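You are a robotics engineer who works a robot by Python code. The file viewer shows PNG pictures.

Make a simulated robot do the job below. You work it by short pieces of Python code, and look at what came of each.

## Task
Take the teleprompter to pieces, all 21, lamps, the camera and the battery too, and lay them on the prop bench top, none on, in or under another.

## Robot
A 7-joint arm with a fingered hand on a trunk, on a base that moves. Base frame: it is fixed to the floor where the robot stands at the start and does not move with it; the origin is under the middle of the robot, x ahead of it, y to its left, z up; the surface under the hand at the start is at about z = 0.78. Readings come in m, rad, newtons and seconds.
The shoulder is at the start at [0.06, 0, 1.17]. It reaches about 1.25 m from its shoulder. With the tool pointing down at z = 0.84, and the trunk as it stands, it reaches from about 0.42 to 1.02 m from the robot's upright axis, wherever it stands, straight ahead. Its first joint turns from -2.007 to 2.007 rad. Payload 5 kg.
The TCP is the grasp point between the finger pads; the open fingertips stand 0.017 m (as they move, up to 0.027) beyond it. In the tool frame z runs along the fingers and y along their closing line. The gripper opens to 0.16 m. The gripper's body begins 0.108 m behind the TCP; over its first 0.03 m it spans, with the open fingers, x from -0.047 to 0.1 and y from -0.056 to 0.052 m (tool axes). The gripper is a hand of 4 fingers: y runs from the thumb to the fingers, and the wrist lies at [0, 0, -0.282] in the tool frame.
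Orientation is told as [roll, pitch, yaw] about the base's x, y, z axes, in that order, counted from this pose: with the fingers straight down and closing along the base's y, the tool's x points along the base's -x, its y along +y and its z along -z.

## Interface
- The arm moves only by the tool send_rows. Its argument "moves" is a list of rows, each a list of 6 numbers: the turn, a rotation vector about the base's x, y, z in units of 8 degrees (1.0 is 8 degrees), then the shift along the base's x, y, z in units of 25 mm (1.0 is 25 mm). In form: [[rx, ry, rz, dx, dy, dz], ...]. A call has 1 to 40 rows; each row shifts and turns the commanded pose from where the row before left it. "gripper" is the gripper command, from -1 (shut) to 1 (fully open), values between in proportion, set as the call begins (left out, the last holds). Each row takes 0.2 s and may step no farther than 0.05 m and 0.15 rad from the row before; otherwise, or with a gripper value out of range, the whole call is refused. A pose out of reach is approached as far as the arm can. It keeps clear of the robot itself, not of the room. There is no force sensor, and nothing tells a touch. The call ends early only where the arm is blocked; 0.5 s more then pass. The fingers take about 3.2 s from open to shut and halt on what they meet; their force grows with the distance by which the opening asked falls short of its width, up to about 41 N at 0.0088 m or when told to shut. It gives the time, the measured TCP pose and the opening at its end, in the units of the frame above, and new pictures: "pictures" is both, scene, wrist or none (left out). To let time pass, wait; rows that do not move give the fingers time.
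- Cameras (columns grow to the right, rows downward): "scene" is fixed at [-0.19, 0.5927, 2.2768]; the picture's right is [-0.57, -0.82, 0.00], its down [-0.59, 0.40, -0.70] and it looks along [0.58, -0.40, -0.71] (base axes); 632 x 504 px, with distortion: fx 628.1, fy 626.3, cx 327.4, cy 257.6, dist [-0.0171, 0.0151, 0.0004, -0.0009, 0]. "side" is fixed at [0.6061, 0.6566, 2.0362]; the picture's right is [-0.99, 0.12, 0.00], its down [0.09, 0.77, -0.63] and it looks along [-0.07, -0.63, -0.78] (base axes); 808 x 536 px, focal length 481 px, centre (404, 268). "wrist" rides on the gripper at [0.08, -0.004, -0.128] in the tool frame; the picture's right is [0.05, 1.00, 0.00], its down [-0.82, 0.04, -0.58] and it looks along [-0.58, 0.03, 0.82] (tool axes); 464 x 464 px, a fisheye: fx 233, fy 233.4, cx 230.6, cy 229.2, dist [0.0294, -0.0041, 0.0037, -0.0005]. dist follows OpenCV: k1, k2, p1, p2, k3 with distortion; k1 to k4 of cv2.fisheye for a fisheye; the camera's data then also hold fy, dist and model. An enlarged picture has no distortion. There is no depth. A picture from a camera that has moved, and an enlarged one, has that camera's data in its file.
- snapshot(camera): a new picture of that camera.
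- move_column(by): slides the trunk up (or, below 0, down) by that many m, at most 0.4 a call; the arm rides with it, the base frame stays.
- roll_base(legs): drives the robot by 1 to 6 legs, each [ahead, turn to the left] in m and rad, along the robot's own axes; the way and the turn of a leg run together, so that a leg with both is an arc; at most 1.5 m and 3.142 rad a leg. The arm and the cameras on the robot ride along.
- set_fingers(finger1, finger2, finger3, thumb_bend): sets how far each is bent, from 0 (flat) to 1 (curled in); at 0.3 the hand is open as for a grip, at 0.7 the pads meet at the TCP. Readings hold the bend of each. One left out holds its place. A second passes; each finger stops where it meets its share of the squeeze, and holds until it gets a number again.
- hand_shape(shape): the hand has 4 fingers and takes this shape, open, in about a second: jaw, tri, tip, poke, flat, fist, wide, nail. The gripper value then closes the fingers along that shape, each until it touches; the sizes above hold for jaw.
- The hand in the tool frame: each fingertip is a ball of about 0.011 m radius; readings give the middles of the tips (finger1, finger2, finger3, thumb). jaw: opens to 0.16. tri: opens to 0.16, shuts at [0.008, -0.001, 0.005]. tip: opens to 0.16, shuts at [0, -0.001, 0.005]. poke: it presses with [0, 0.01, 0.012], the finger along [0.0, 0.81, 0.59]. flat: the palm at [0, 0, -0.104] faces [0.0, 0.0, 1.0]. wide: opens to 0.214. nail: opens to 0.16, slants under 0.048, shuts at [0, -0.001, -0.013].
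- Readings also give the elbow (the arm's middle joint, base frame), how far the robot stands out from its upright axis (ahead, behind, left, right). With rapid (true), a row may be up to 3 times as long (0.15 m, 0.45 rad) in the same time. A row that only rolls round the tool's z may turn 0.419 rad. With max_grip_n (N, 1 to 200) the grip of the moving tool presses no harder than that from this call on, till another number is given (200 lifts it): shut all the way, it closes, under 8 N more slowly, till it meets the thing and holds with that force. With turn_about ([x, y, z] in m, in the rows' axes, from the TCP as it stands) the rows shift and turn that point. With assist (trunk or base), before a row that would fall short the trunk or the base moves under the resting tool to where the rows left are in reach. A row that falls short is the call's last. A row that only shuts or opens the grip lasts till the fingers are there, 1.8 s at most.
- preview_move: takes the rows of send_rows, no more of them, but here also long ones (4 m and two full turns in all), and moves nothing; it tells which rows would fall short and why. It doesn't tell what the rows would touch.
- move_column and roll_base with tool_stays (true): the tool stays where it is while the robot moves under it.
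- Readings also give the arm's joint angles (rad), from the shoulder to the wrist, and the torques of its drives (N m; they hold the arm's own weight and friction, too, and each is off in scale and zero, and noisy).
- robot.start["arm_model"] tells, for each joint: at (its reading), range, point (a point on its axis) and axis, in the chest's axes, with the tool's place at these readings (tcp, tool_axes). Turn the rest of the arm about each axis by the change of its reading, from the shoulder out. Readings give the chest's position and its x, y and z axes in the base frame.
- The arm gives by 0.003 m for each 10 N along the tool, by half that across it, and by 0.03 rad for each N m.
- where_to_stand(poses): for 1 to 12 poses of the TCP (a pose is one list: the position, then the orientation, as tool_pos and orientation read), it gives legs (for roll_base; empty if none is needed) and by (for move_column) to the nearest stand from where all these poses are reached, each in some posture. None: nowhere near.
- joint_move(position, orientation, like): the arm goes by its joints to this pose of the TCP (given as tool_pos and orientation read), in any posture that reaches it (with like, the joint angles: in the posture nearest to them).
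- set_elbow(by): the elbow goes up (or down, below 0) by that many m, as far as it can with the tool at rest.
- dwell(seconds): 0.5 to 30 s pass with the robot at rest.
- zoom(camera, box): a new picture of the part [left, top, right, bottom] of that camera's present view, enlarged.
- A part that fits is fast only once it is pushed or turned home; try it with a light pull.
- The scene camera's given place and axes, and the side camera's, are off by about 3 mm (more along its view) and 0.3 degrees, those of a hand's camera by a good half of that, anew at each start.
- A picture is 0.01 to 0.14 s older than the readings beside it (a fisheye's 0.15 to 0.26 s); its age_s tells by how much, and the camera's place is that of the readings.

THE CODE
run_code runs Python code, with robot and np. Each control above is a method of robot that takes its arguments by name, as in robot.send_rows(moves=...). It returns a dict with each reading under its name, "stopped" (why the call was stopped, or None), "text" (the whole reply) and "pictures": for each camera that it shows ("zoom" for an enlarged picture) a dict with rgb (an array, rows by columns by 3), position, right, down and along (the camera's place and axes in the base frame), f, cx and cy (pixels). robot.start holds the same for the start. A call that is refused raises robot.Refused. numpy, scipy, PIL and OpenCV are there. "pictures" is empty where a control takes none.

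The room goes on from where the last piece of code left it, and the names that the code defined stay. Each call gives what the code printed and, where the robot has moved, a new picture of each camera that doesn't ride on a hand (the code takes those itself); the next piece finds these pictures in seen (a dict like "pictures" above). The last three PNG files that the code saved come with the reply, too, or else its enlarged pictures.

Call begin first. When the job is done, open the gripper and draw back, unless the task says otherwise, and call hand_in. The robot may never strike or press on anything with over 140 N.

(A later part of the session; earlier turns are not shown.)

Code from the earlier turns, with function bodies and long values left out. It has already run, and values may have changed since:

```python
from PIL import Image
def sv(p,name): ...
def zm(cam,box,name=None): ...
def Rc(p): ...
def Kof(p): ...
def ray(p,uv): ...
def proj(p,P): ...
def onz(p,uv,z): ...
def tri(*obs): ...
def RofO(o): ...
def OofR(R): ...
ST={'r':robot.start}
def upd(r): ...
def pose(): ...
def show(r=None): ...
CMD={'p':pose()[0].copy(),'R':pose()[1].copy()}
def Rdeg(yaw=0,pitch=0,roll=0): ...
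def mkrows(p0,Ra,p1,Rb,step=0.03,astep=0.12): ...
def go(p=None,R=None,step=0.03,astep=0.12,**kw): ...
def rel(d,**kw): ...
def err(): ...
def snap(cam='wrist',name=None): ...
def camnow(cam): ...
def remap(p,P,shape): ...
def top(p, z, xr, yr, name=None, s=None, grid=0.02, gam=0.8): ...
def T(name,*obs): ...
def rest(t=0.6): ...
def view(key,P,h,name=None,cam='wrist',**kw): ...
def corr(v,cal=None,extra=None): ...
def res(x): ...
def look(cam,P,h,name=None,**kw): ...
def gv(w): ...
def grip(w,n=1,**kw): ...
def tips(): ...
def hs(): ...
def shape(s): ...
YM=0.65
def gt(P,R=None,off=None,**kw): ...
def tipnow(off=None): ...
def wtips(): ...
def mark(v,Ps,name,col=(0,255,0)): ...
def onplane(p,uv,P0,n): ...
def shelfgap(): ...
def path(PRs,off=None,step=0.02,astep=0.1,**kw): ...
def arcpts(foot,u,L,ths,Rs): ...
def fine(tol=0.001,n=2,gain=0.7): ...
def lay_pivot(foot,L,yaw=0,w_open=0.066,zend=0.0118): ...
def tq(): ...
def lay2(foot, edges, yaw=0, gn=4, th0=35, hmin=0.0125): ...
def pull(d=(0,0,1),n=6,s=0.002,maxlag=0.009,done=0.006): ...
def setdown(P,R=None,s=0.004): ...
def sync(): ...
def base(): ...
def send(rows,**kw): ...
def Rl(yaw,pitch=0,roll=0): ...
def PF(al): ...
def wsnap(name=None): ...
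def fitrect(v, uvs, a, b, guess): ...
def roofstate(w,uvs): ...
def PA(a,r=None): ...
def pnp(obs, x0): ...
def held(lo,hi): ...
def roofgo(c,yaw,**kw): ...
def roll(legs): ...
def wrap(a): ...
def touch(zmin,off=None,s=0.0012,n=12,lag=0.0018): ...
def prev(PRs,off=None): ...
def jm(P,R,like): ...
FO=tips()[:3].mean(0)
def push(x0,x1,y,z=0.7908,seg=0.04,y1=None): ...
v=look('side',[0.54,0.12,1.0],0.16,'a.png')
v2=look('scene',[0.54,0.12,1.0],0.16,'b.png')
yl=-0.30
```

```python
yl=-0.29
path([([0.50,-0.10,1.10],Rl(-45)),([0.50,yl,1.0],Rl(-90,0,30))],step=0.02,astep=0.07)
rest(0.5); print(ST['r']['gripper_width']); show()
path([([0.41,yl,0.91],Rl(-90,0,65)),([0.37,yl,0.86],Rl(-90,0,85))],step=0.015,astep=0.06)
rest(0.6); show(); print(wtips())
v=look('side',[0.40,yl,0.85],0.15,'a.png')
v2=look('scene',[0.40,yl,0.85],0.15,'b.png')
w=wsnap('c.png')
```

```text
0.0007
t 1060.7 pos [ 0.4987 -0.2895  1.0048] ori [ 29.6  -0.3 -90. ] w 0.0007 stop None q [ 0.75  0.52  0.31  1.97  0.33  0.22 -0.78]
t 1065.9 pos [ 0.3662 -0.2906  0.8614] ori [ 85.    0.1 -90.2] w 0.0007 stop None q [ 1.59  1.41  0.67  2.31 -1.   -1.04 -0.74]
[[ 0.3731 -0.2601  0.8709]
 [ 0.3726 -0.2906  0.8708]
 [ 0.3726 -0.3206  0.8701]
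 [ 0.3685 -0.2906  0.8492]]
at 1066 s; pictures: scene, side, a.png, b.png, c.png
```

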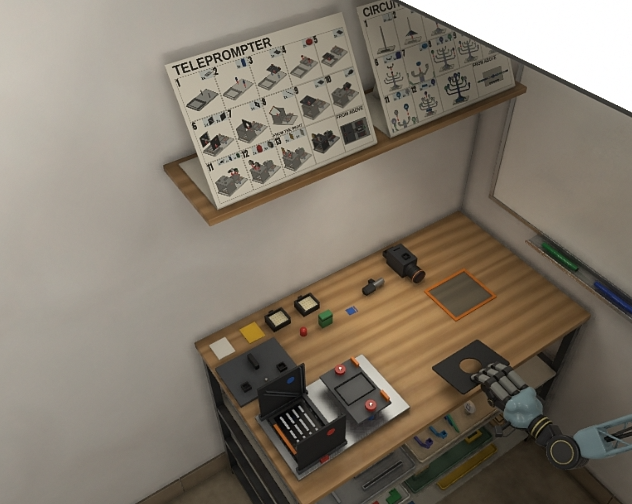

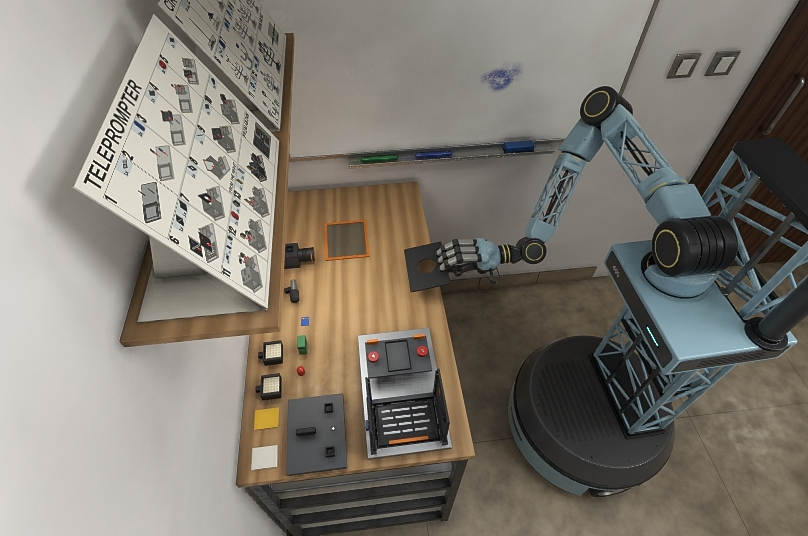

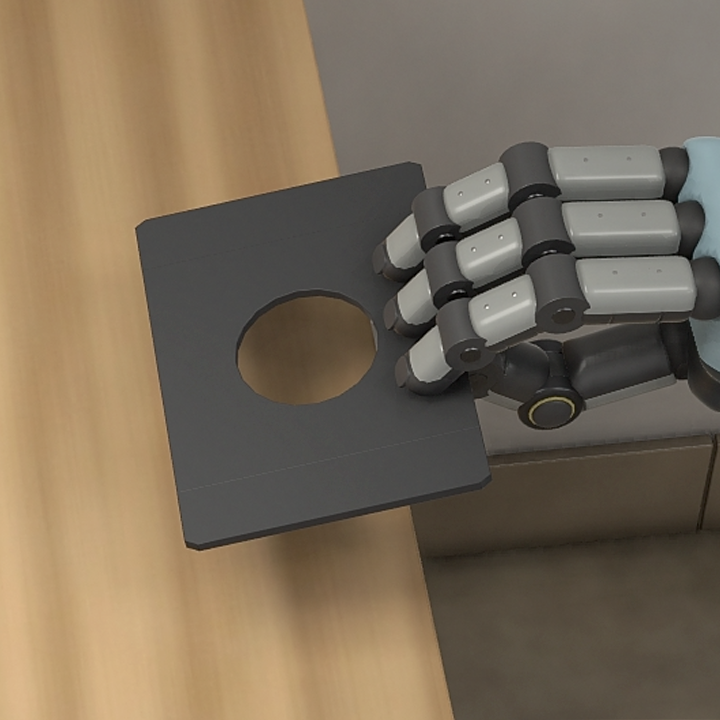

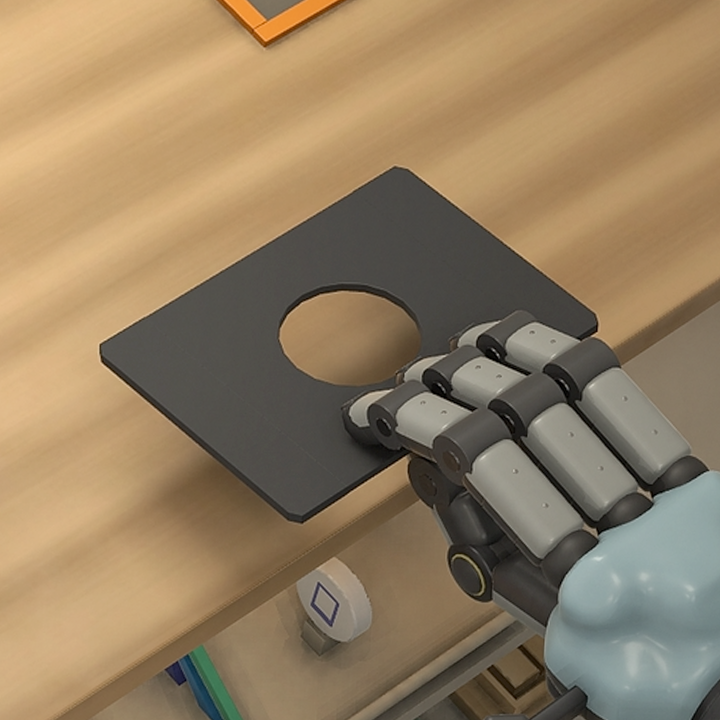

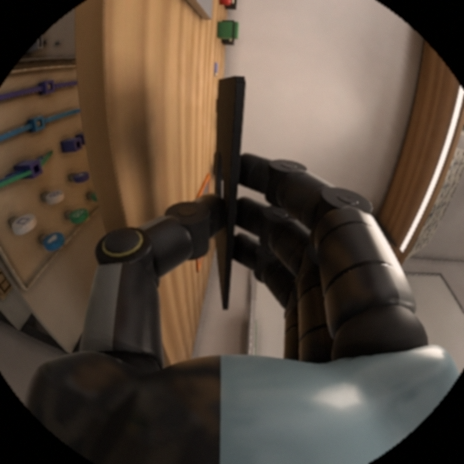

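```python
T('far -y',(v,(141,224)),(v2,(398,167))); T('far +y',(v,(192,544)),(v2,(101,348))); T('near +y',(v,(488,480)),(v2,(297,515))); T('near -y',(v,(417,163)),(v2,(597,326)))
print(ST['r']['elbow'])
path([([0.355,yl,0.828],Rl(-90,0,93))],step=0.012,astep=0.05)
fine()
show(); print(tipnow(),wtips(),ST['r']['elbow'])
v=look('side',[0.40,yl,0.82],0.15,'a.png')
v2=look('scene',[0.40,yl,0.82],0.15,'b.png')
```

```text
far -y [ 0.4755 -0.3781  0.8405] [0.0003, 0.0003]
far +y [ 0.4755 -0.208   0.8397] [0.0003, 0.0003]
near +y [ 0.3561 -0.208   0.8634] [0.0001, 0.0001]
near -y [ 0.3553 -0.3807  0.8604] [0.0014, 0.0014]
[-0.1401, -0.5188, 1.2174]
t 1067.7 pos [ 0.3495 -0.29    0.8289] ori [ 92.7  -0.2 -90.2] w 0.0007 stop None q [ 1.62  1.54  0.61  2.23 -1.21 -1.13 -0.71]
[ 0.3545 -0.29    0.8281] [[ 0.3551 -0.2595  0.839 ]
 [ 0.3546 -0.29    0.8391]
 [ 0.3547 -0.32    0.8386]
 [ 0.3535 -0.2901  0.8171]] [-0.1616, -0.5254, 1.1439]
at 1068 s; pictures: scene, side, a.png, b.png
```

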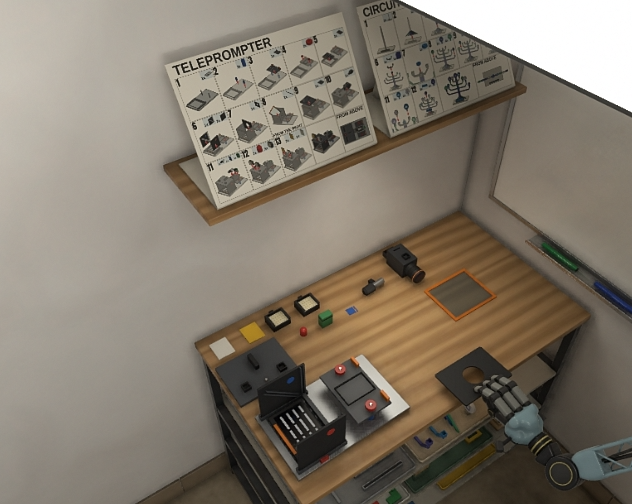

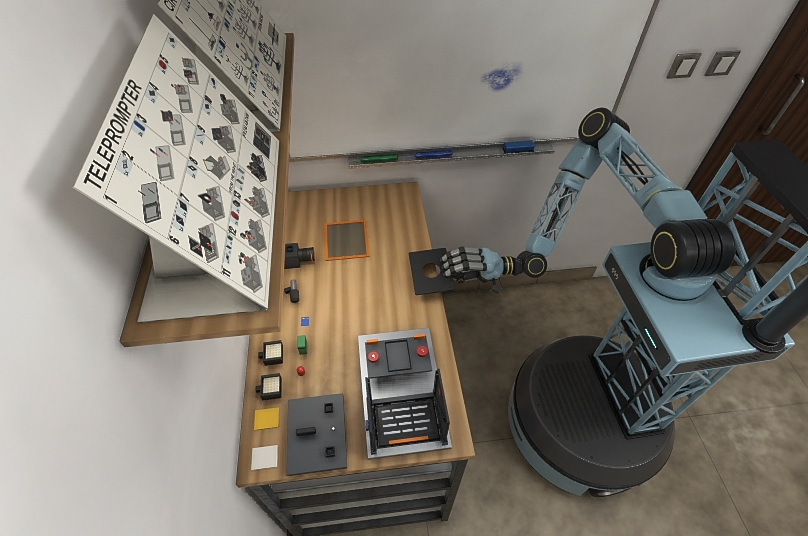

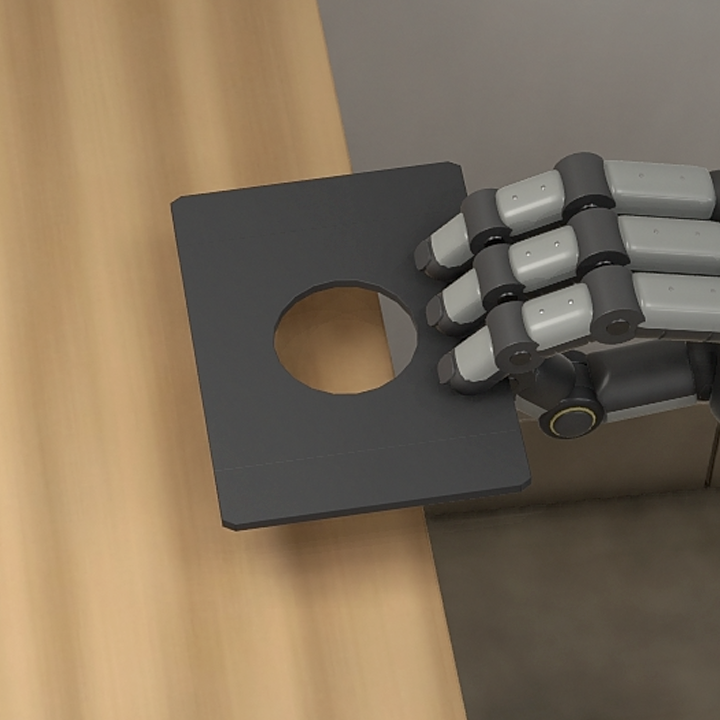

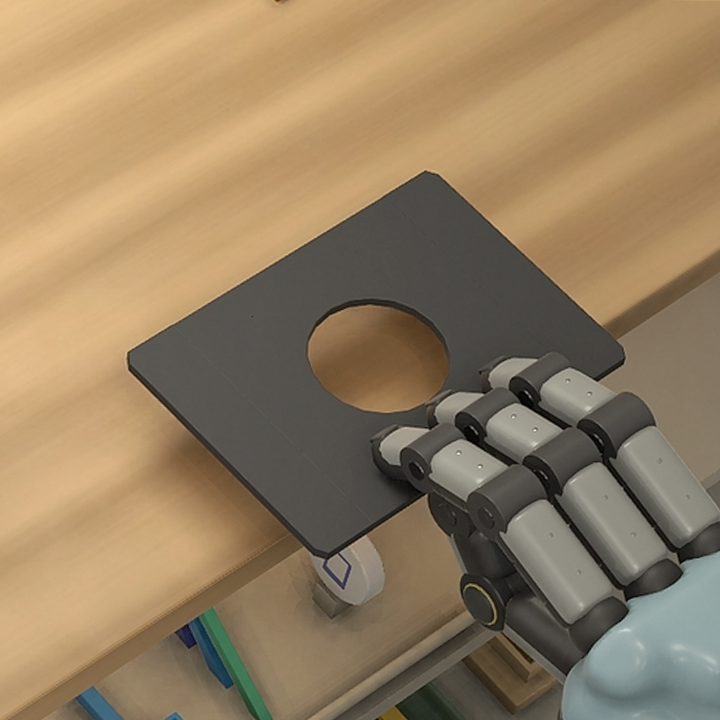

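```python
path([([0.356,yl,0.80],Rl(-90,0,93))],step=0.006,astep=0.05); rest(0.5); print(tipnow(),err(),tq())
path([([0.356,yl,0.788],Rl(-90,0,92))],step=0.003,astep=0.05); rest(0.5); print(tipnow(),err(),tq())
dz=0.7838-tipnow()[2]; rel([0,0,dz],step=0.002); rest(0.5); print(tipnow(),err(),tq())
v=look('side',[0.40,yl,0.79],0.15,'a.png')
v2=look('scene',[0.40,yl,0.79],0.15,'b.png')
w=wsnap('c.png')
```

```text
[ 0.3552 -0.2893  0.7996] (array([-0.0008,  0.0007, -0.0003]), array([-0.17,  0.24, -0.18])) [  0.81 -35.39  12.35   6.36  -1.43  -2.27   0.07]
[ 0.355  -0.2883  0.7905] (array([-0.001 ,  0.0017,  0.0025]), array([-0.23,  0.04, -0.18])) [  1.13 -34.97  11.98   5.77  -1.38  -2.11   0.  ]
[ 0.3555 -0.2915  0.7826] (array([-0.0005, -0.0015,  0.0012]), array([-0.23, -0.02, -0.18])) [  0.53 -35.18  11.27   5.75  -1.21  -2.01   0.04]
at 1073 s; pictures: scene, side, a.png, b.png, c.png
```

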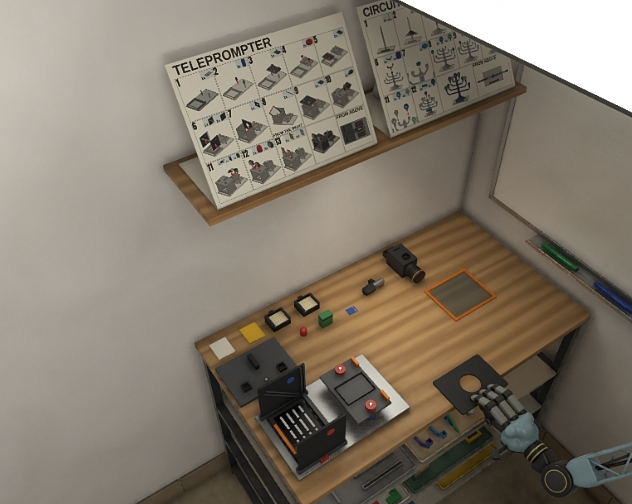

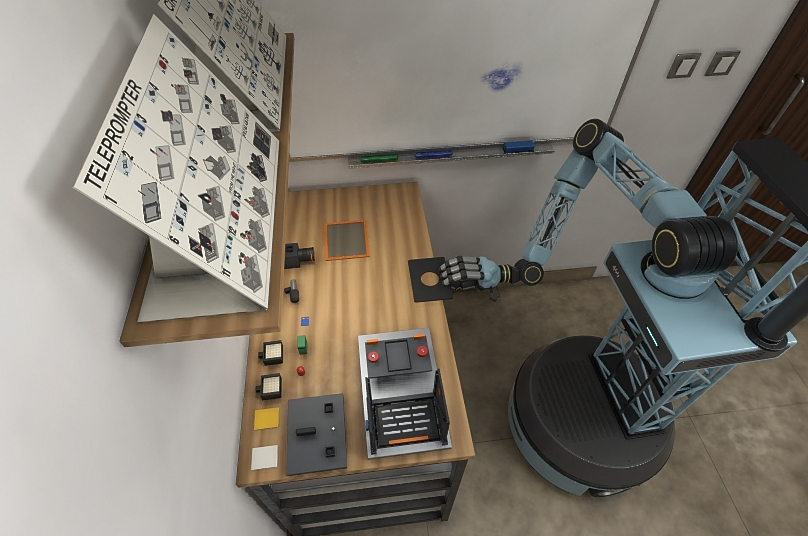

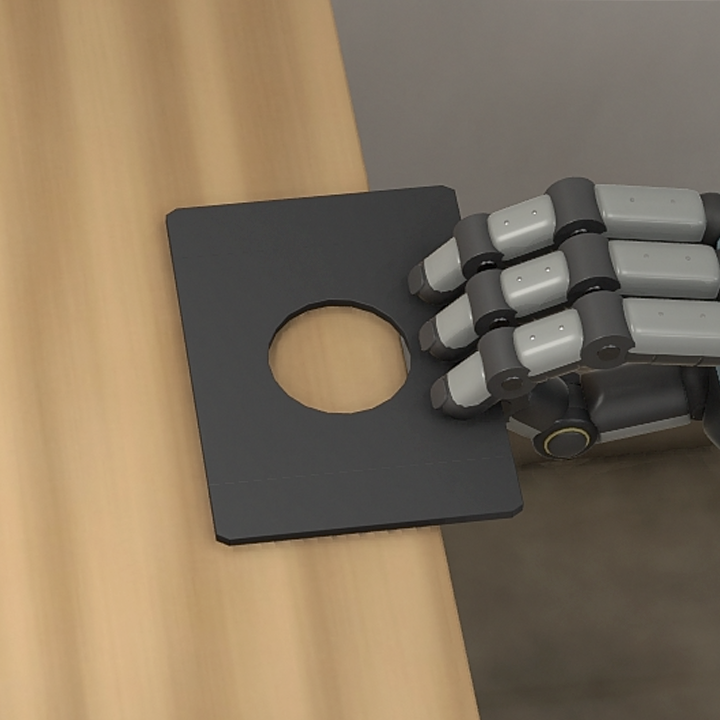

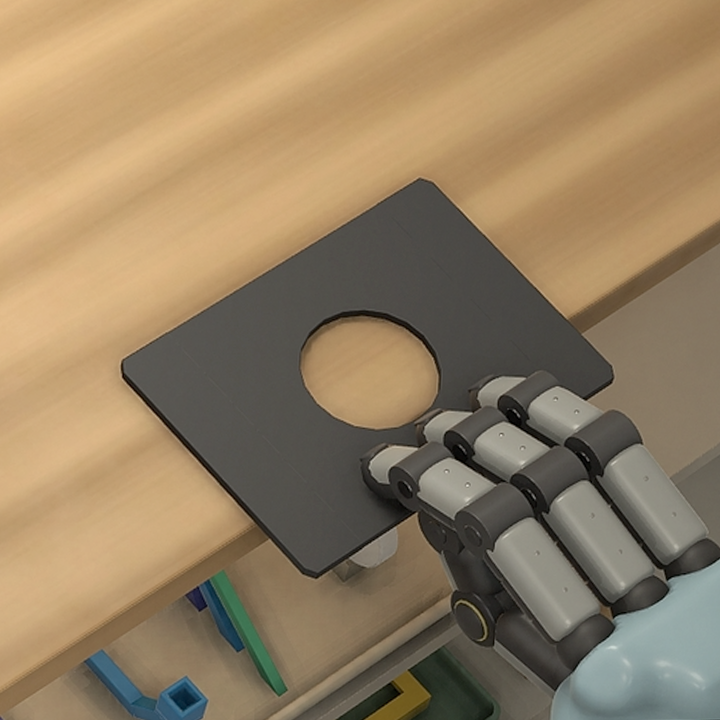

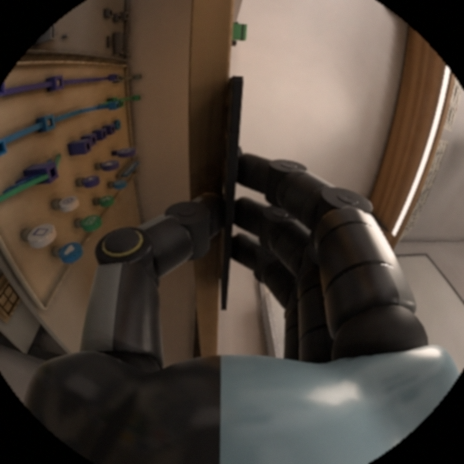

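```python
send([[0]*6]*2,max_grip_n=6); rest(0.5)
grip(0.008,n=2); grip(0.03,n=2); rest(0.5); print(wtips())
rel([-0.06,0,0],step=0.012); rest(0.5)
v=look('side',[0.40,yl,0.79],0.15)
top(v,0.785,(0.28,0.60),(-0.45,-0.13),'a.png')
path([([0.27,yl-0.02,0.88],Rl(-90,0,85)),([0.27,yl-0.04,0.96],Rl(-90,0,70))],step=0.025)
show(); print(ST['r']['elbow'])
```

```text
[[ 0.3549 -0.2609  0.8087]
 [ 0.3553 -0.2914  0.8102]
 [ 0.3556 -0.3214  0.8089]
 [ 0.3549 -0.2922  0.7565]]
t 1082.0 pos [ 0.2645 -0.3316  0.9615] ori [ 69.9  -0.1 -90. ] w 0.0298 stop None q [ 1.7   0.84  0.64  2.54 -0.98 -0.86 -0.37]
[-0.1833, -0.4188, 1.4757]
at 1082 s; pictures: scene, side, a.png
```

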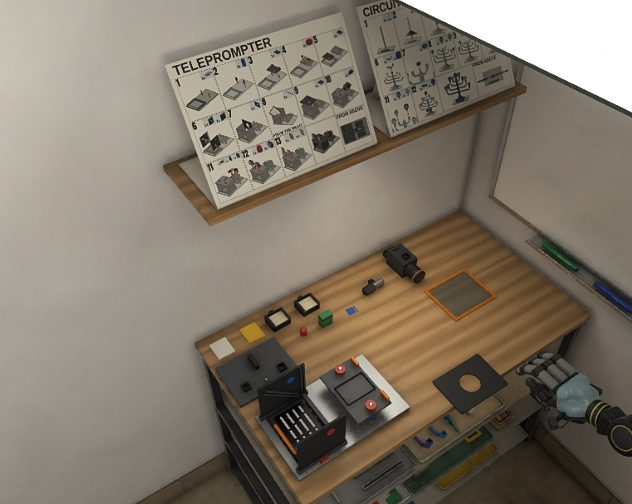

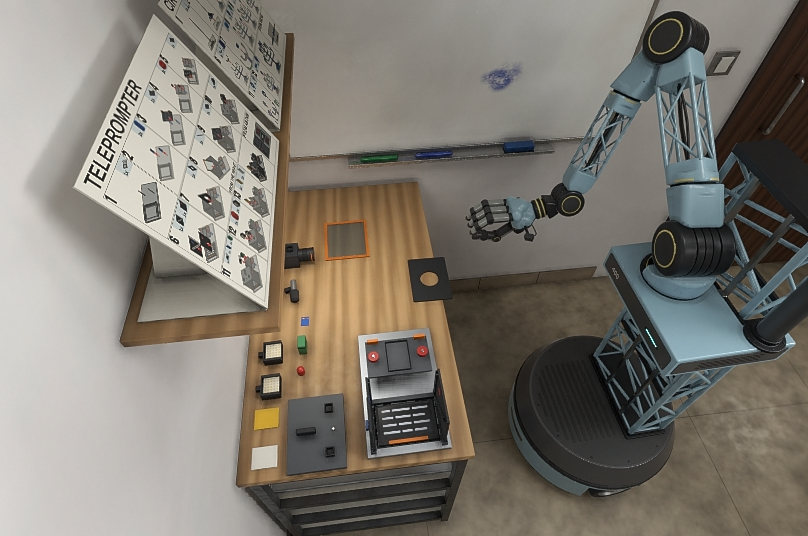

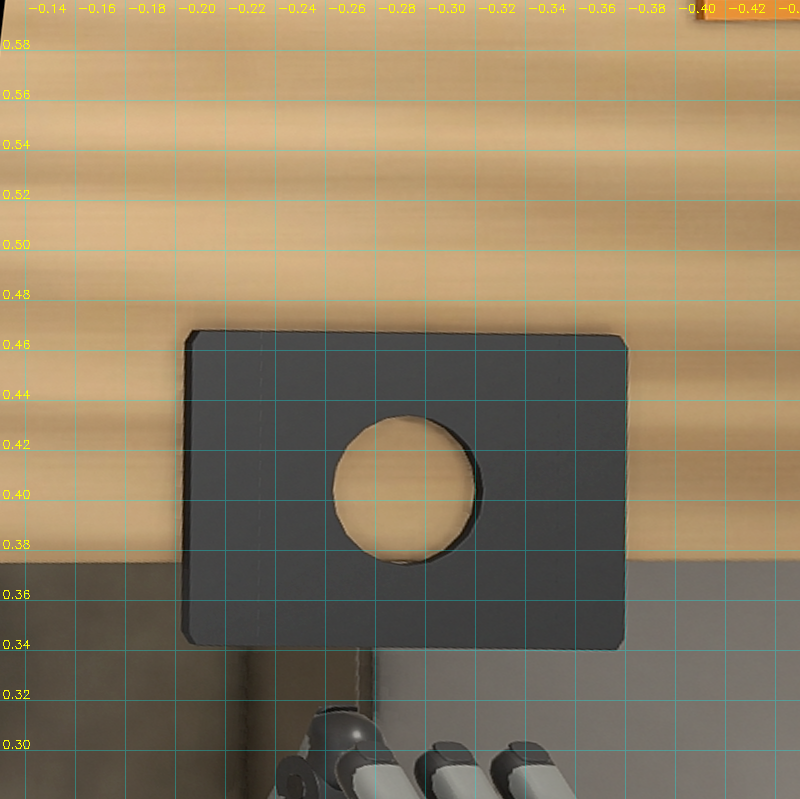

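```python
jm([0.27,-0.36,1.02],Rl(-90,0,-3),[0.7,0.45,0,1.9,0,0.8,-0.7])
grip(0.15,n=2); rest(1.5)
yc=-0.294
gt([0.312,yc,0.87],Rl(-90,0,-3),off=FO); gt([0.312,yc,0.79],off=FO,step=0.012); rest(0.5)
rel([0,0,0.787-tipnow(FO)[2]]); rest(0.5); print(wtips(),ST['r']['gripper_width'])
for x in (0.328,0.343,0.358):
    rel([x-(CMD['p']+CMD['R']@FO)[0],0,0],step=0.005); rest(0.5); print(tipnow(FO),err()[0])
rel([-0.005,0,0]); rel([0,0,0.025],step=0.012); rest(0.5)
v=look('side',[0.40,yc,0.79],0.15)
top(v,0.785,(0.28,0.60),(-0.45,-0.13),'a.png')
```

```text
t 1087.2 pos [ 0.2699 -0.3604  1.0244] ori [ -3.   -0.1 -90. ] w 0.0298 stop None q [ 0.65  0.38 -0.02  2.01 -0.04  0.79 -0.61]
[0.0092, -0.1559, 1.6137]
[[ 0.3153 -0.2636  0.7874]
 [ 0.3132 -0.293   0.7883]
 [ 0.3138 -0.3234  0.7874]
 [ 0.1414 -0.2932  0.7993]] 0.1509
[ 0.33   -0.2925  0.7872] [0.002  0.0014 0.0012]
[ 0.3429 -0.2933  0.7871] [-0.0001  0.0005  0.001 ]
[ 0.3601 -0.2931  0.786 ] [ 0.0021  0.0007 -0.0001]
at 1103 s; pictures: scene, side, a.png
```

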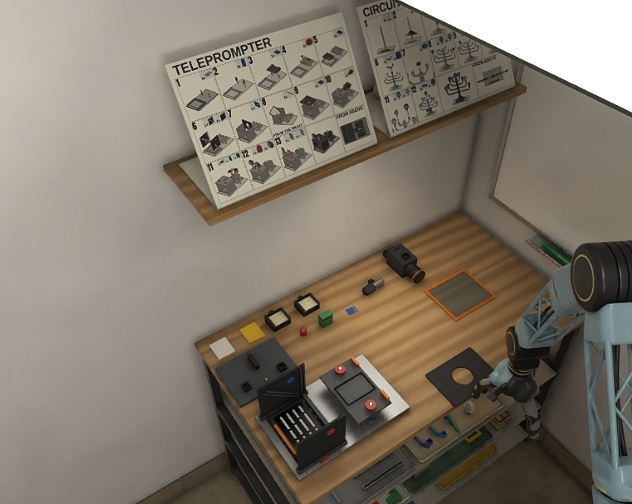

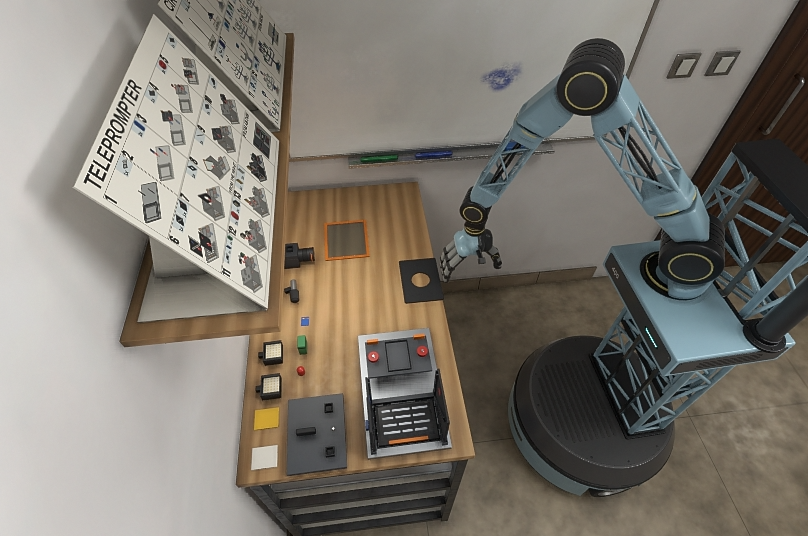

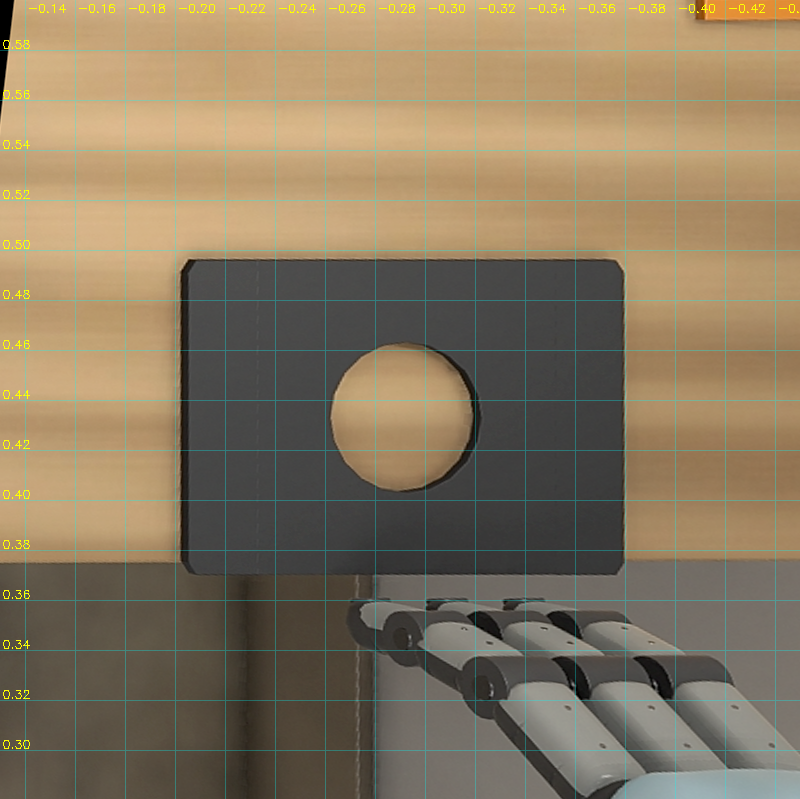

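```python
push(0.353,0.59,-0.293)
rest(0.5)
v=look('side',[0.62,-0.35,0.78],0.35)
top(v,0.785,(0.36,0.99),(-0.70,0.0),'c.png',grid=0.05)
```

```text
[[ 0.3942 -0.2914  0.7899  0.0017  0.0002]
 [ 0.4332 -0.2921  0.79    0.0011 -0.0004]
 [ 0.4721 -0.2928  0.7915  0.0006  0.0006]
 [ 0.5114 -0.2927  0.7909  0.0004  0.0005]
 [ 0.5496 -0.292   0.7905 -0.0009  0.0001]
 [ 0.5899 -0.2935  0.7914 -0.0001  0.0008]]
at 1124 s; pictures: scene, side, c.png
```

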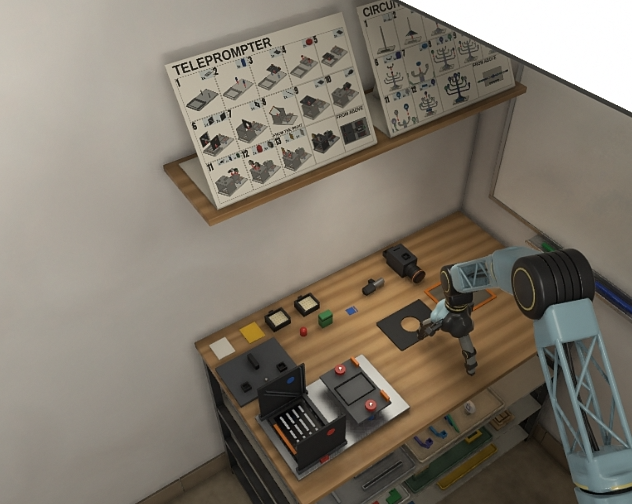

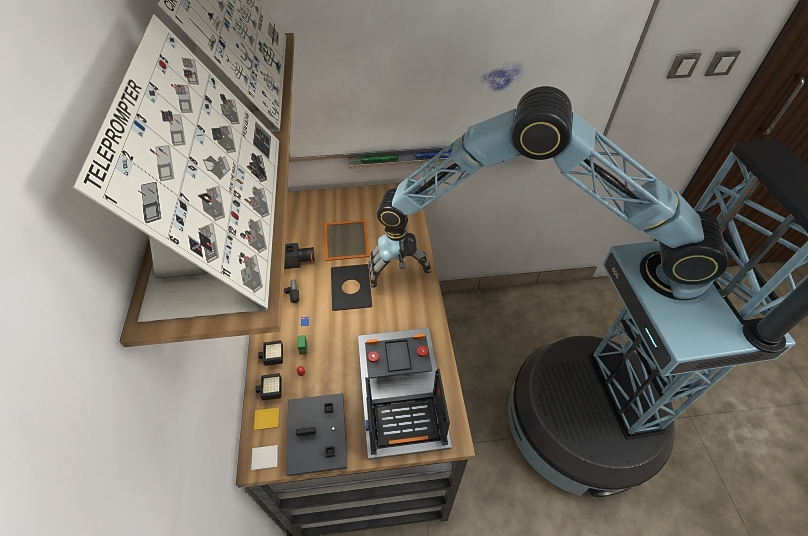

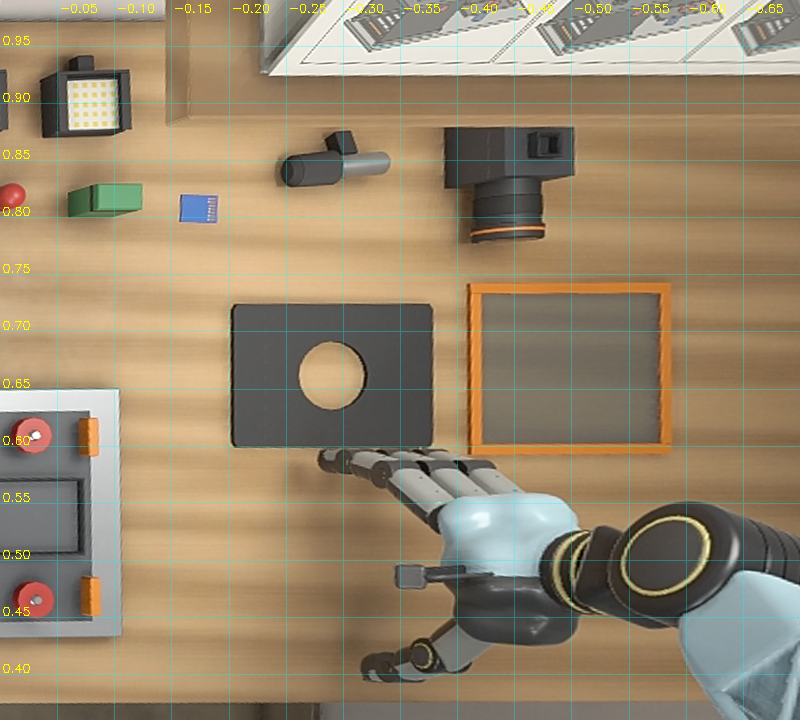

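```python
gt([0.50,-0.29,0.99],Rl(-90),step=0.03)
grip(0.04,max_grip_n=30)
path([([0.4475,0.175,1.01],Rl(-90+YM))],step=0.03)
gt([0.4475,0.175,0.975]); fine()
show(); print(wtips())
Ps=[[0.4445,0.2475,0.9345],[0.450,0.2475,0.9345],[0.446,0.108,0.9345],[0.4515,0.108,0.9345],[0.448,0.175,0.9345]]
v=look('wrist',[0.448,0.19,0.9345],0.10)
mark(v,Ps,'a.png')
v=look('side',[0.448,0.175,0.9345],0.10)
mark(v,Ps,'b.png')
```

```text
t 1135.6 pos [0.4477 0.1749 0.9797] ori [ -0.3   0.3 -89. ] w 0.0415 stop None q [-0.23  0.56  0.05  1.81 -0.03  0.77  0.31]
[[0.478  0.2046 0.9737]
 [0.4775 0.1758 0.974 ]
 [0.478  0.145  0.9735]
 [0.4152 0.1743 0.9761]]
at 1136 s; pictures: scene, side, a.png, b.png
```

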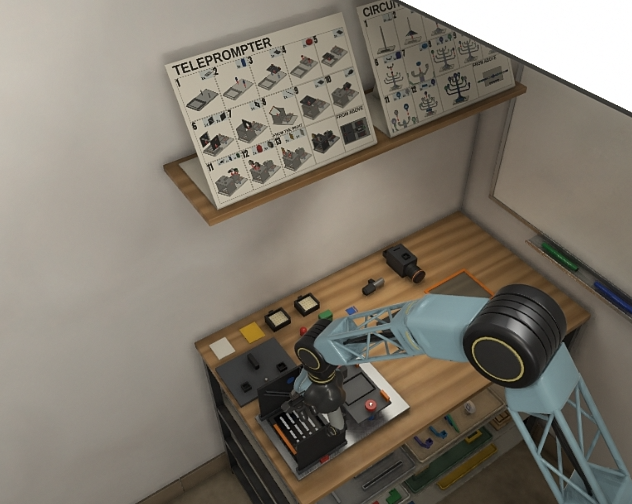

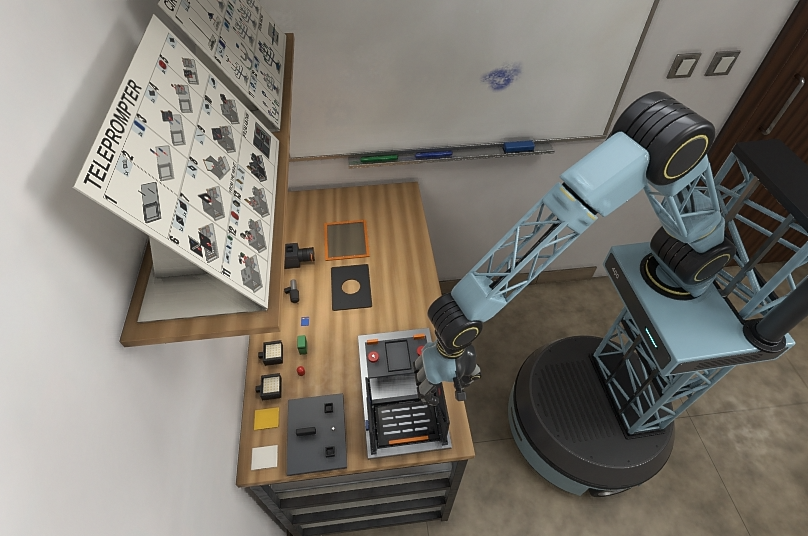

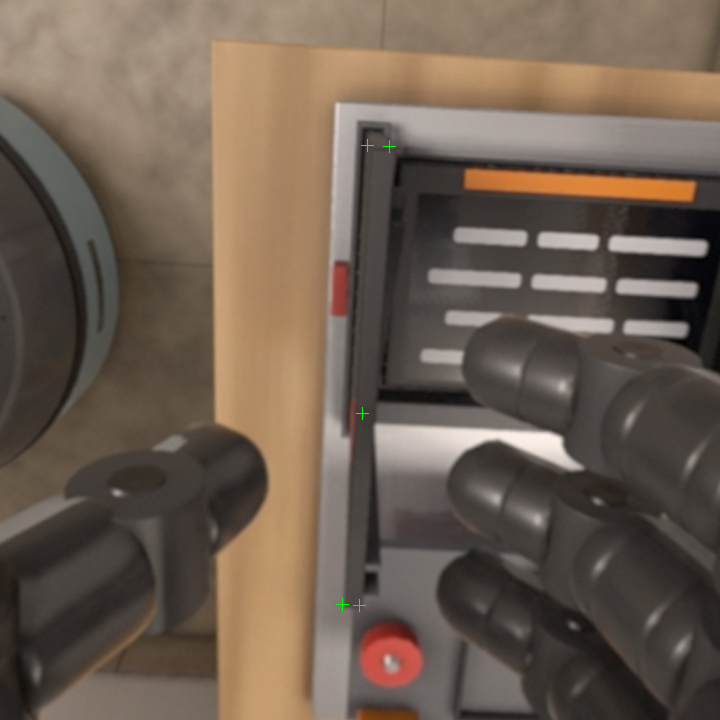

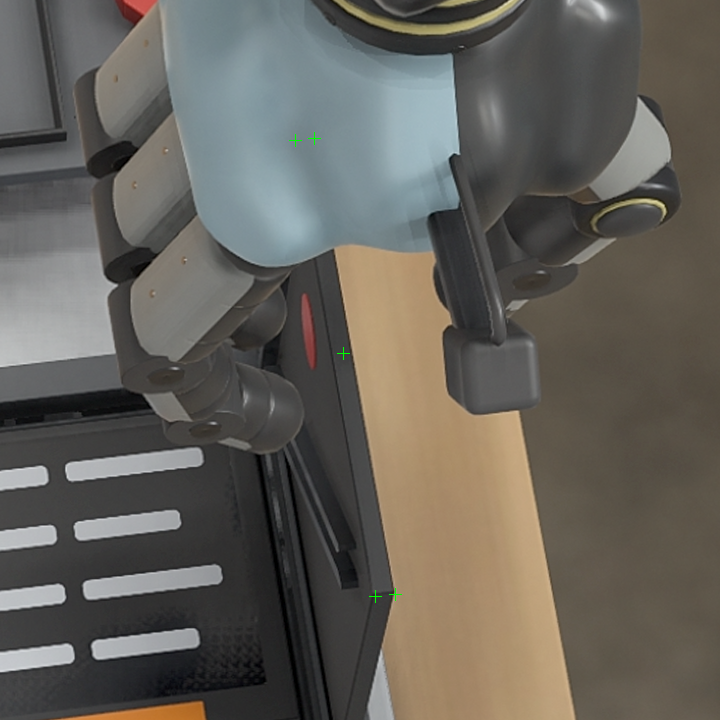

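```python
v0=look('scene',[0.47,0.18,0.82],0.12,'c.png')
gt([0.4485,0.175,0.9175],step=0.012); fine()
print(tipnow(),wtips())
grip(0.016,n=2); grip(0.008,n=2); rest(0.5); print(ST['r']['gripper_width'],err())
grip(0.002,n=2); rest(0.5); print(ST['r']['gripper_width'],err())
send([[0]*6]*2,gripper=-1,max_grip_n=30); rest(0.6); print(ST['r']['gripper_width'],err(),wtips(),tq())
mv=pull(n=6)
rest(0.5)
v=look('side',[0.47,0.18,0.85],0.12,'a.png')
v2=look('scene',[0.47,0.18,0.82],0.12,'b.png')
```

```text
[0.4471 0.1747 0.9162] [[0.4787 0.2042 0.9153]
 [0.4779 0.1754 0.9158]
 [0.4782 0.1446 0.9155]
 [0.4156 0.1743 0.9173]]
0.0073 (array([-0.0014, -0.0003, -0.0013]), array([ 0.  , -0.11, -0.15]))
0.0011 (array([-0.0017, -0.    , -0.0009]), array([ 0.  , -0.23, -0.15]))
0.0011 (array([-0.0017, -0.    , -0.0009]), array([ 0.  , -0.23, -0.15])) [[0.458  0.2051 0.9158]
 [0.4584 0.1745 0.9151]
 [0.4579 0.1448 0.9151]
 [0.4343 0.1745 0.9169]] [  0.71 -40.79   0.01 -12.65  -0.08  -0.21   0.04]
moved 0.0039 lag -0.0019 w 0.0011 [-40.63 -12.49]
moved 0.0039 lag 0.0001 w 0.0011 [-40.67 -12.91]
moved 0.0063 lag -0.0003 w 0.0011 [-40.67 -12.71]
at 1150 s; pictures: scene, side, c.png, a.png, b.png
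```

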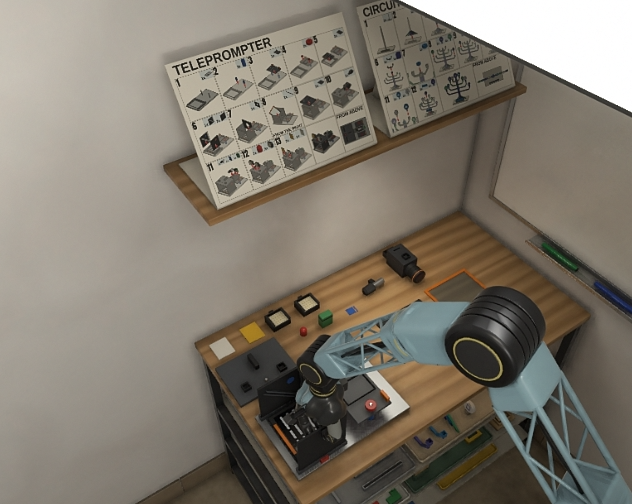

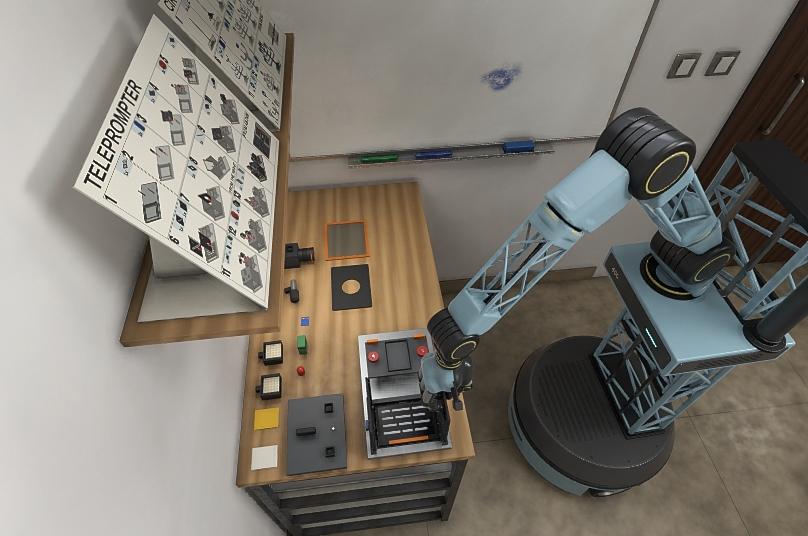

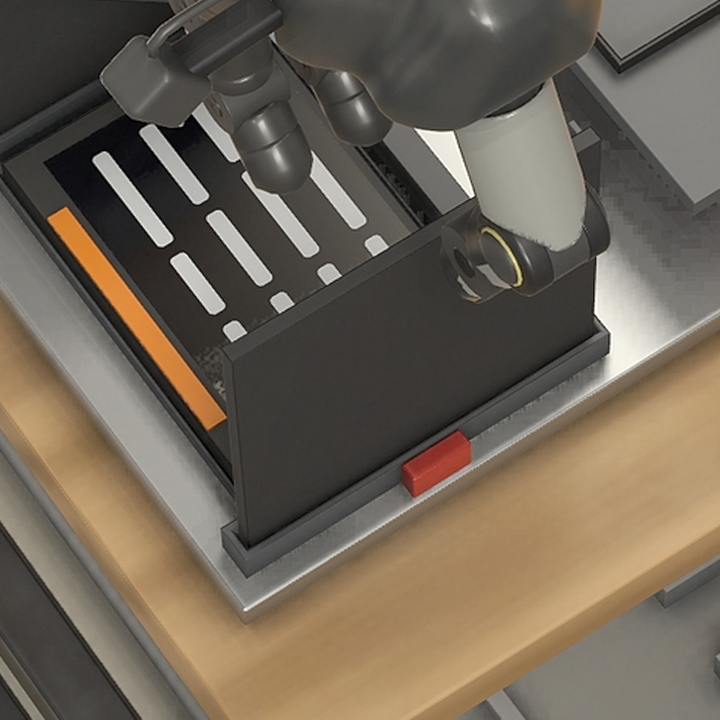

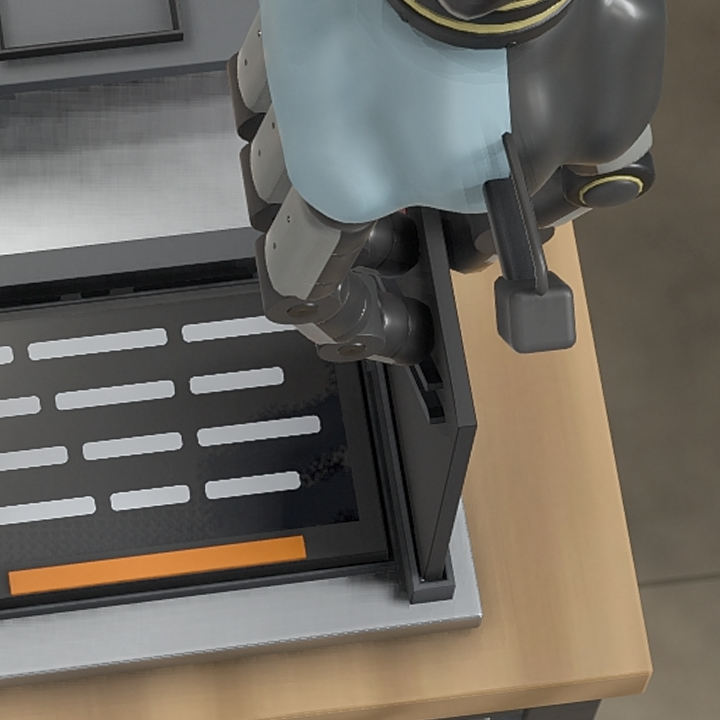

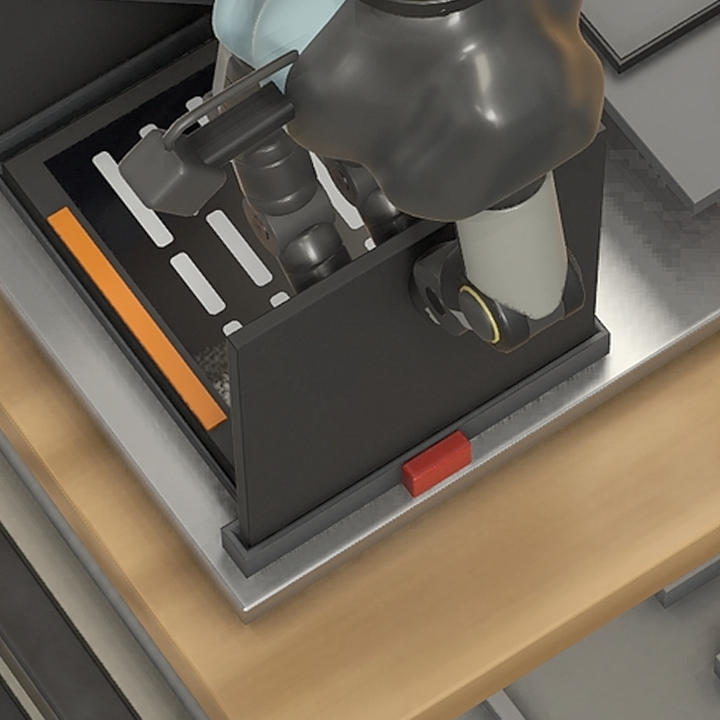

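```python
rel([0,0,0.02],step=0.004); rest(0.5); print(tipnow(),err(),ST['r']['gripper_width'],tq()[[1,3]])
rel([-0.01,0,0.09],step=0.012); rest(0.6); print(tipnow(),err(),ST['r']['gripper_width'],tq()[[1,3]])
v=look('side',[0.44,0.18,0.95],0.14,'a.png')
v2=look('scene',[0.44,0.18,0.95],0.14,'b.png')
yl=-0.62
prev([([0.45,-0.2,1.03],Rl(-90)),([0.47,yl+0.05,1.0],Rl(-90,0,30)),([0.41,yl,0.91],Rl(-90,0,65)),([0.37,yl,0.86],Rl(-90,0,85)),([0.355,yl,0.828],Rl(-90,0,93)),([0.355,yl,0.7845],Rl(-90,0,92))])
a=look('side',[0.4,-0.78,0.95],0.35); b=look('scene',[0.4,-0.78,0.95],0.35)
Image.fromarray(np.hstack([a['rgb'],b['rgb']])).save('c.png')
```

```text
[0.448  0.1756 0.9427] (array([-0.0005,  0.0006, -0.0008]), array([ 0.  , -0.11, -0.15])) 0.0012 [-40.19 -13.57]
[0.4359 0.1717 1.0333] (array([-0.0026, -0.0033, -0.0002]), array([ 0.  , -0.11, -0.15])) 0.0012 [-37.22 -15.25]
8 every row is in reach
fingertips at the last pose, as now bent (base frame): [[0.355, -0.592, 0.796], [0.355, -0.622, 0.795], [0.355, -0.652, 0.794], [0.354, -0.621, 0.772]]
at 1155 s; pictures: scene, side, a.png, b.png, c.png
```

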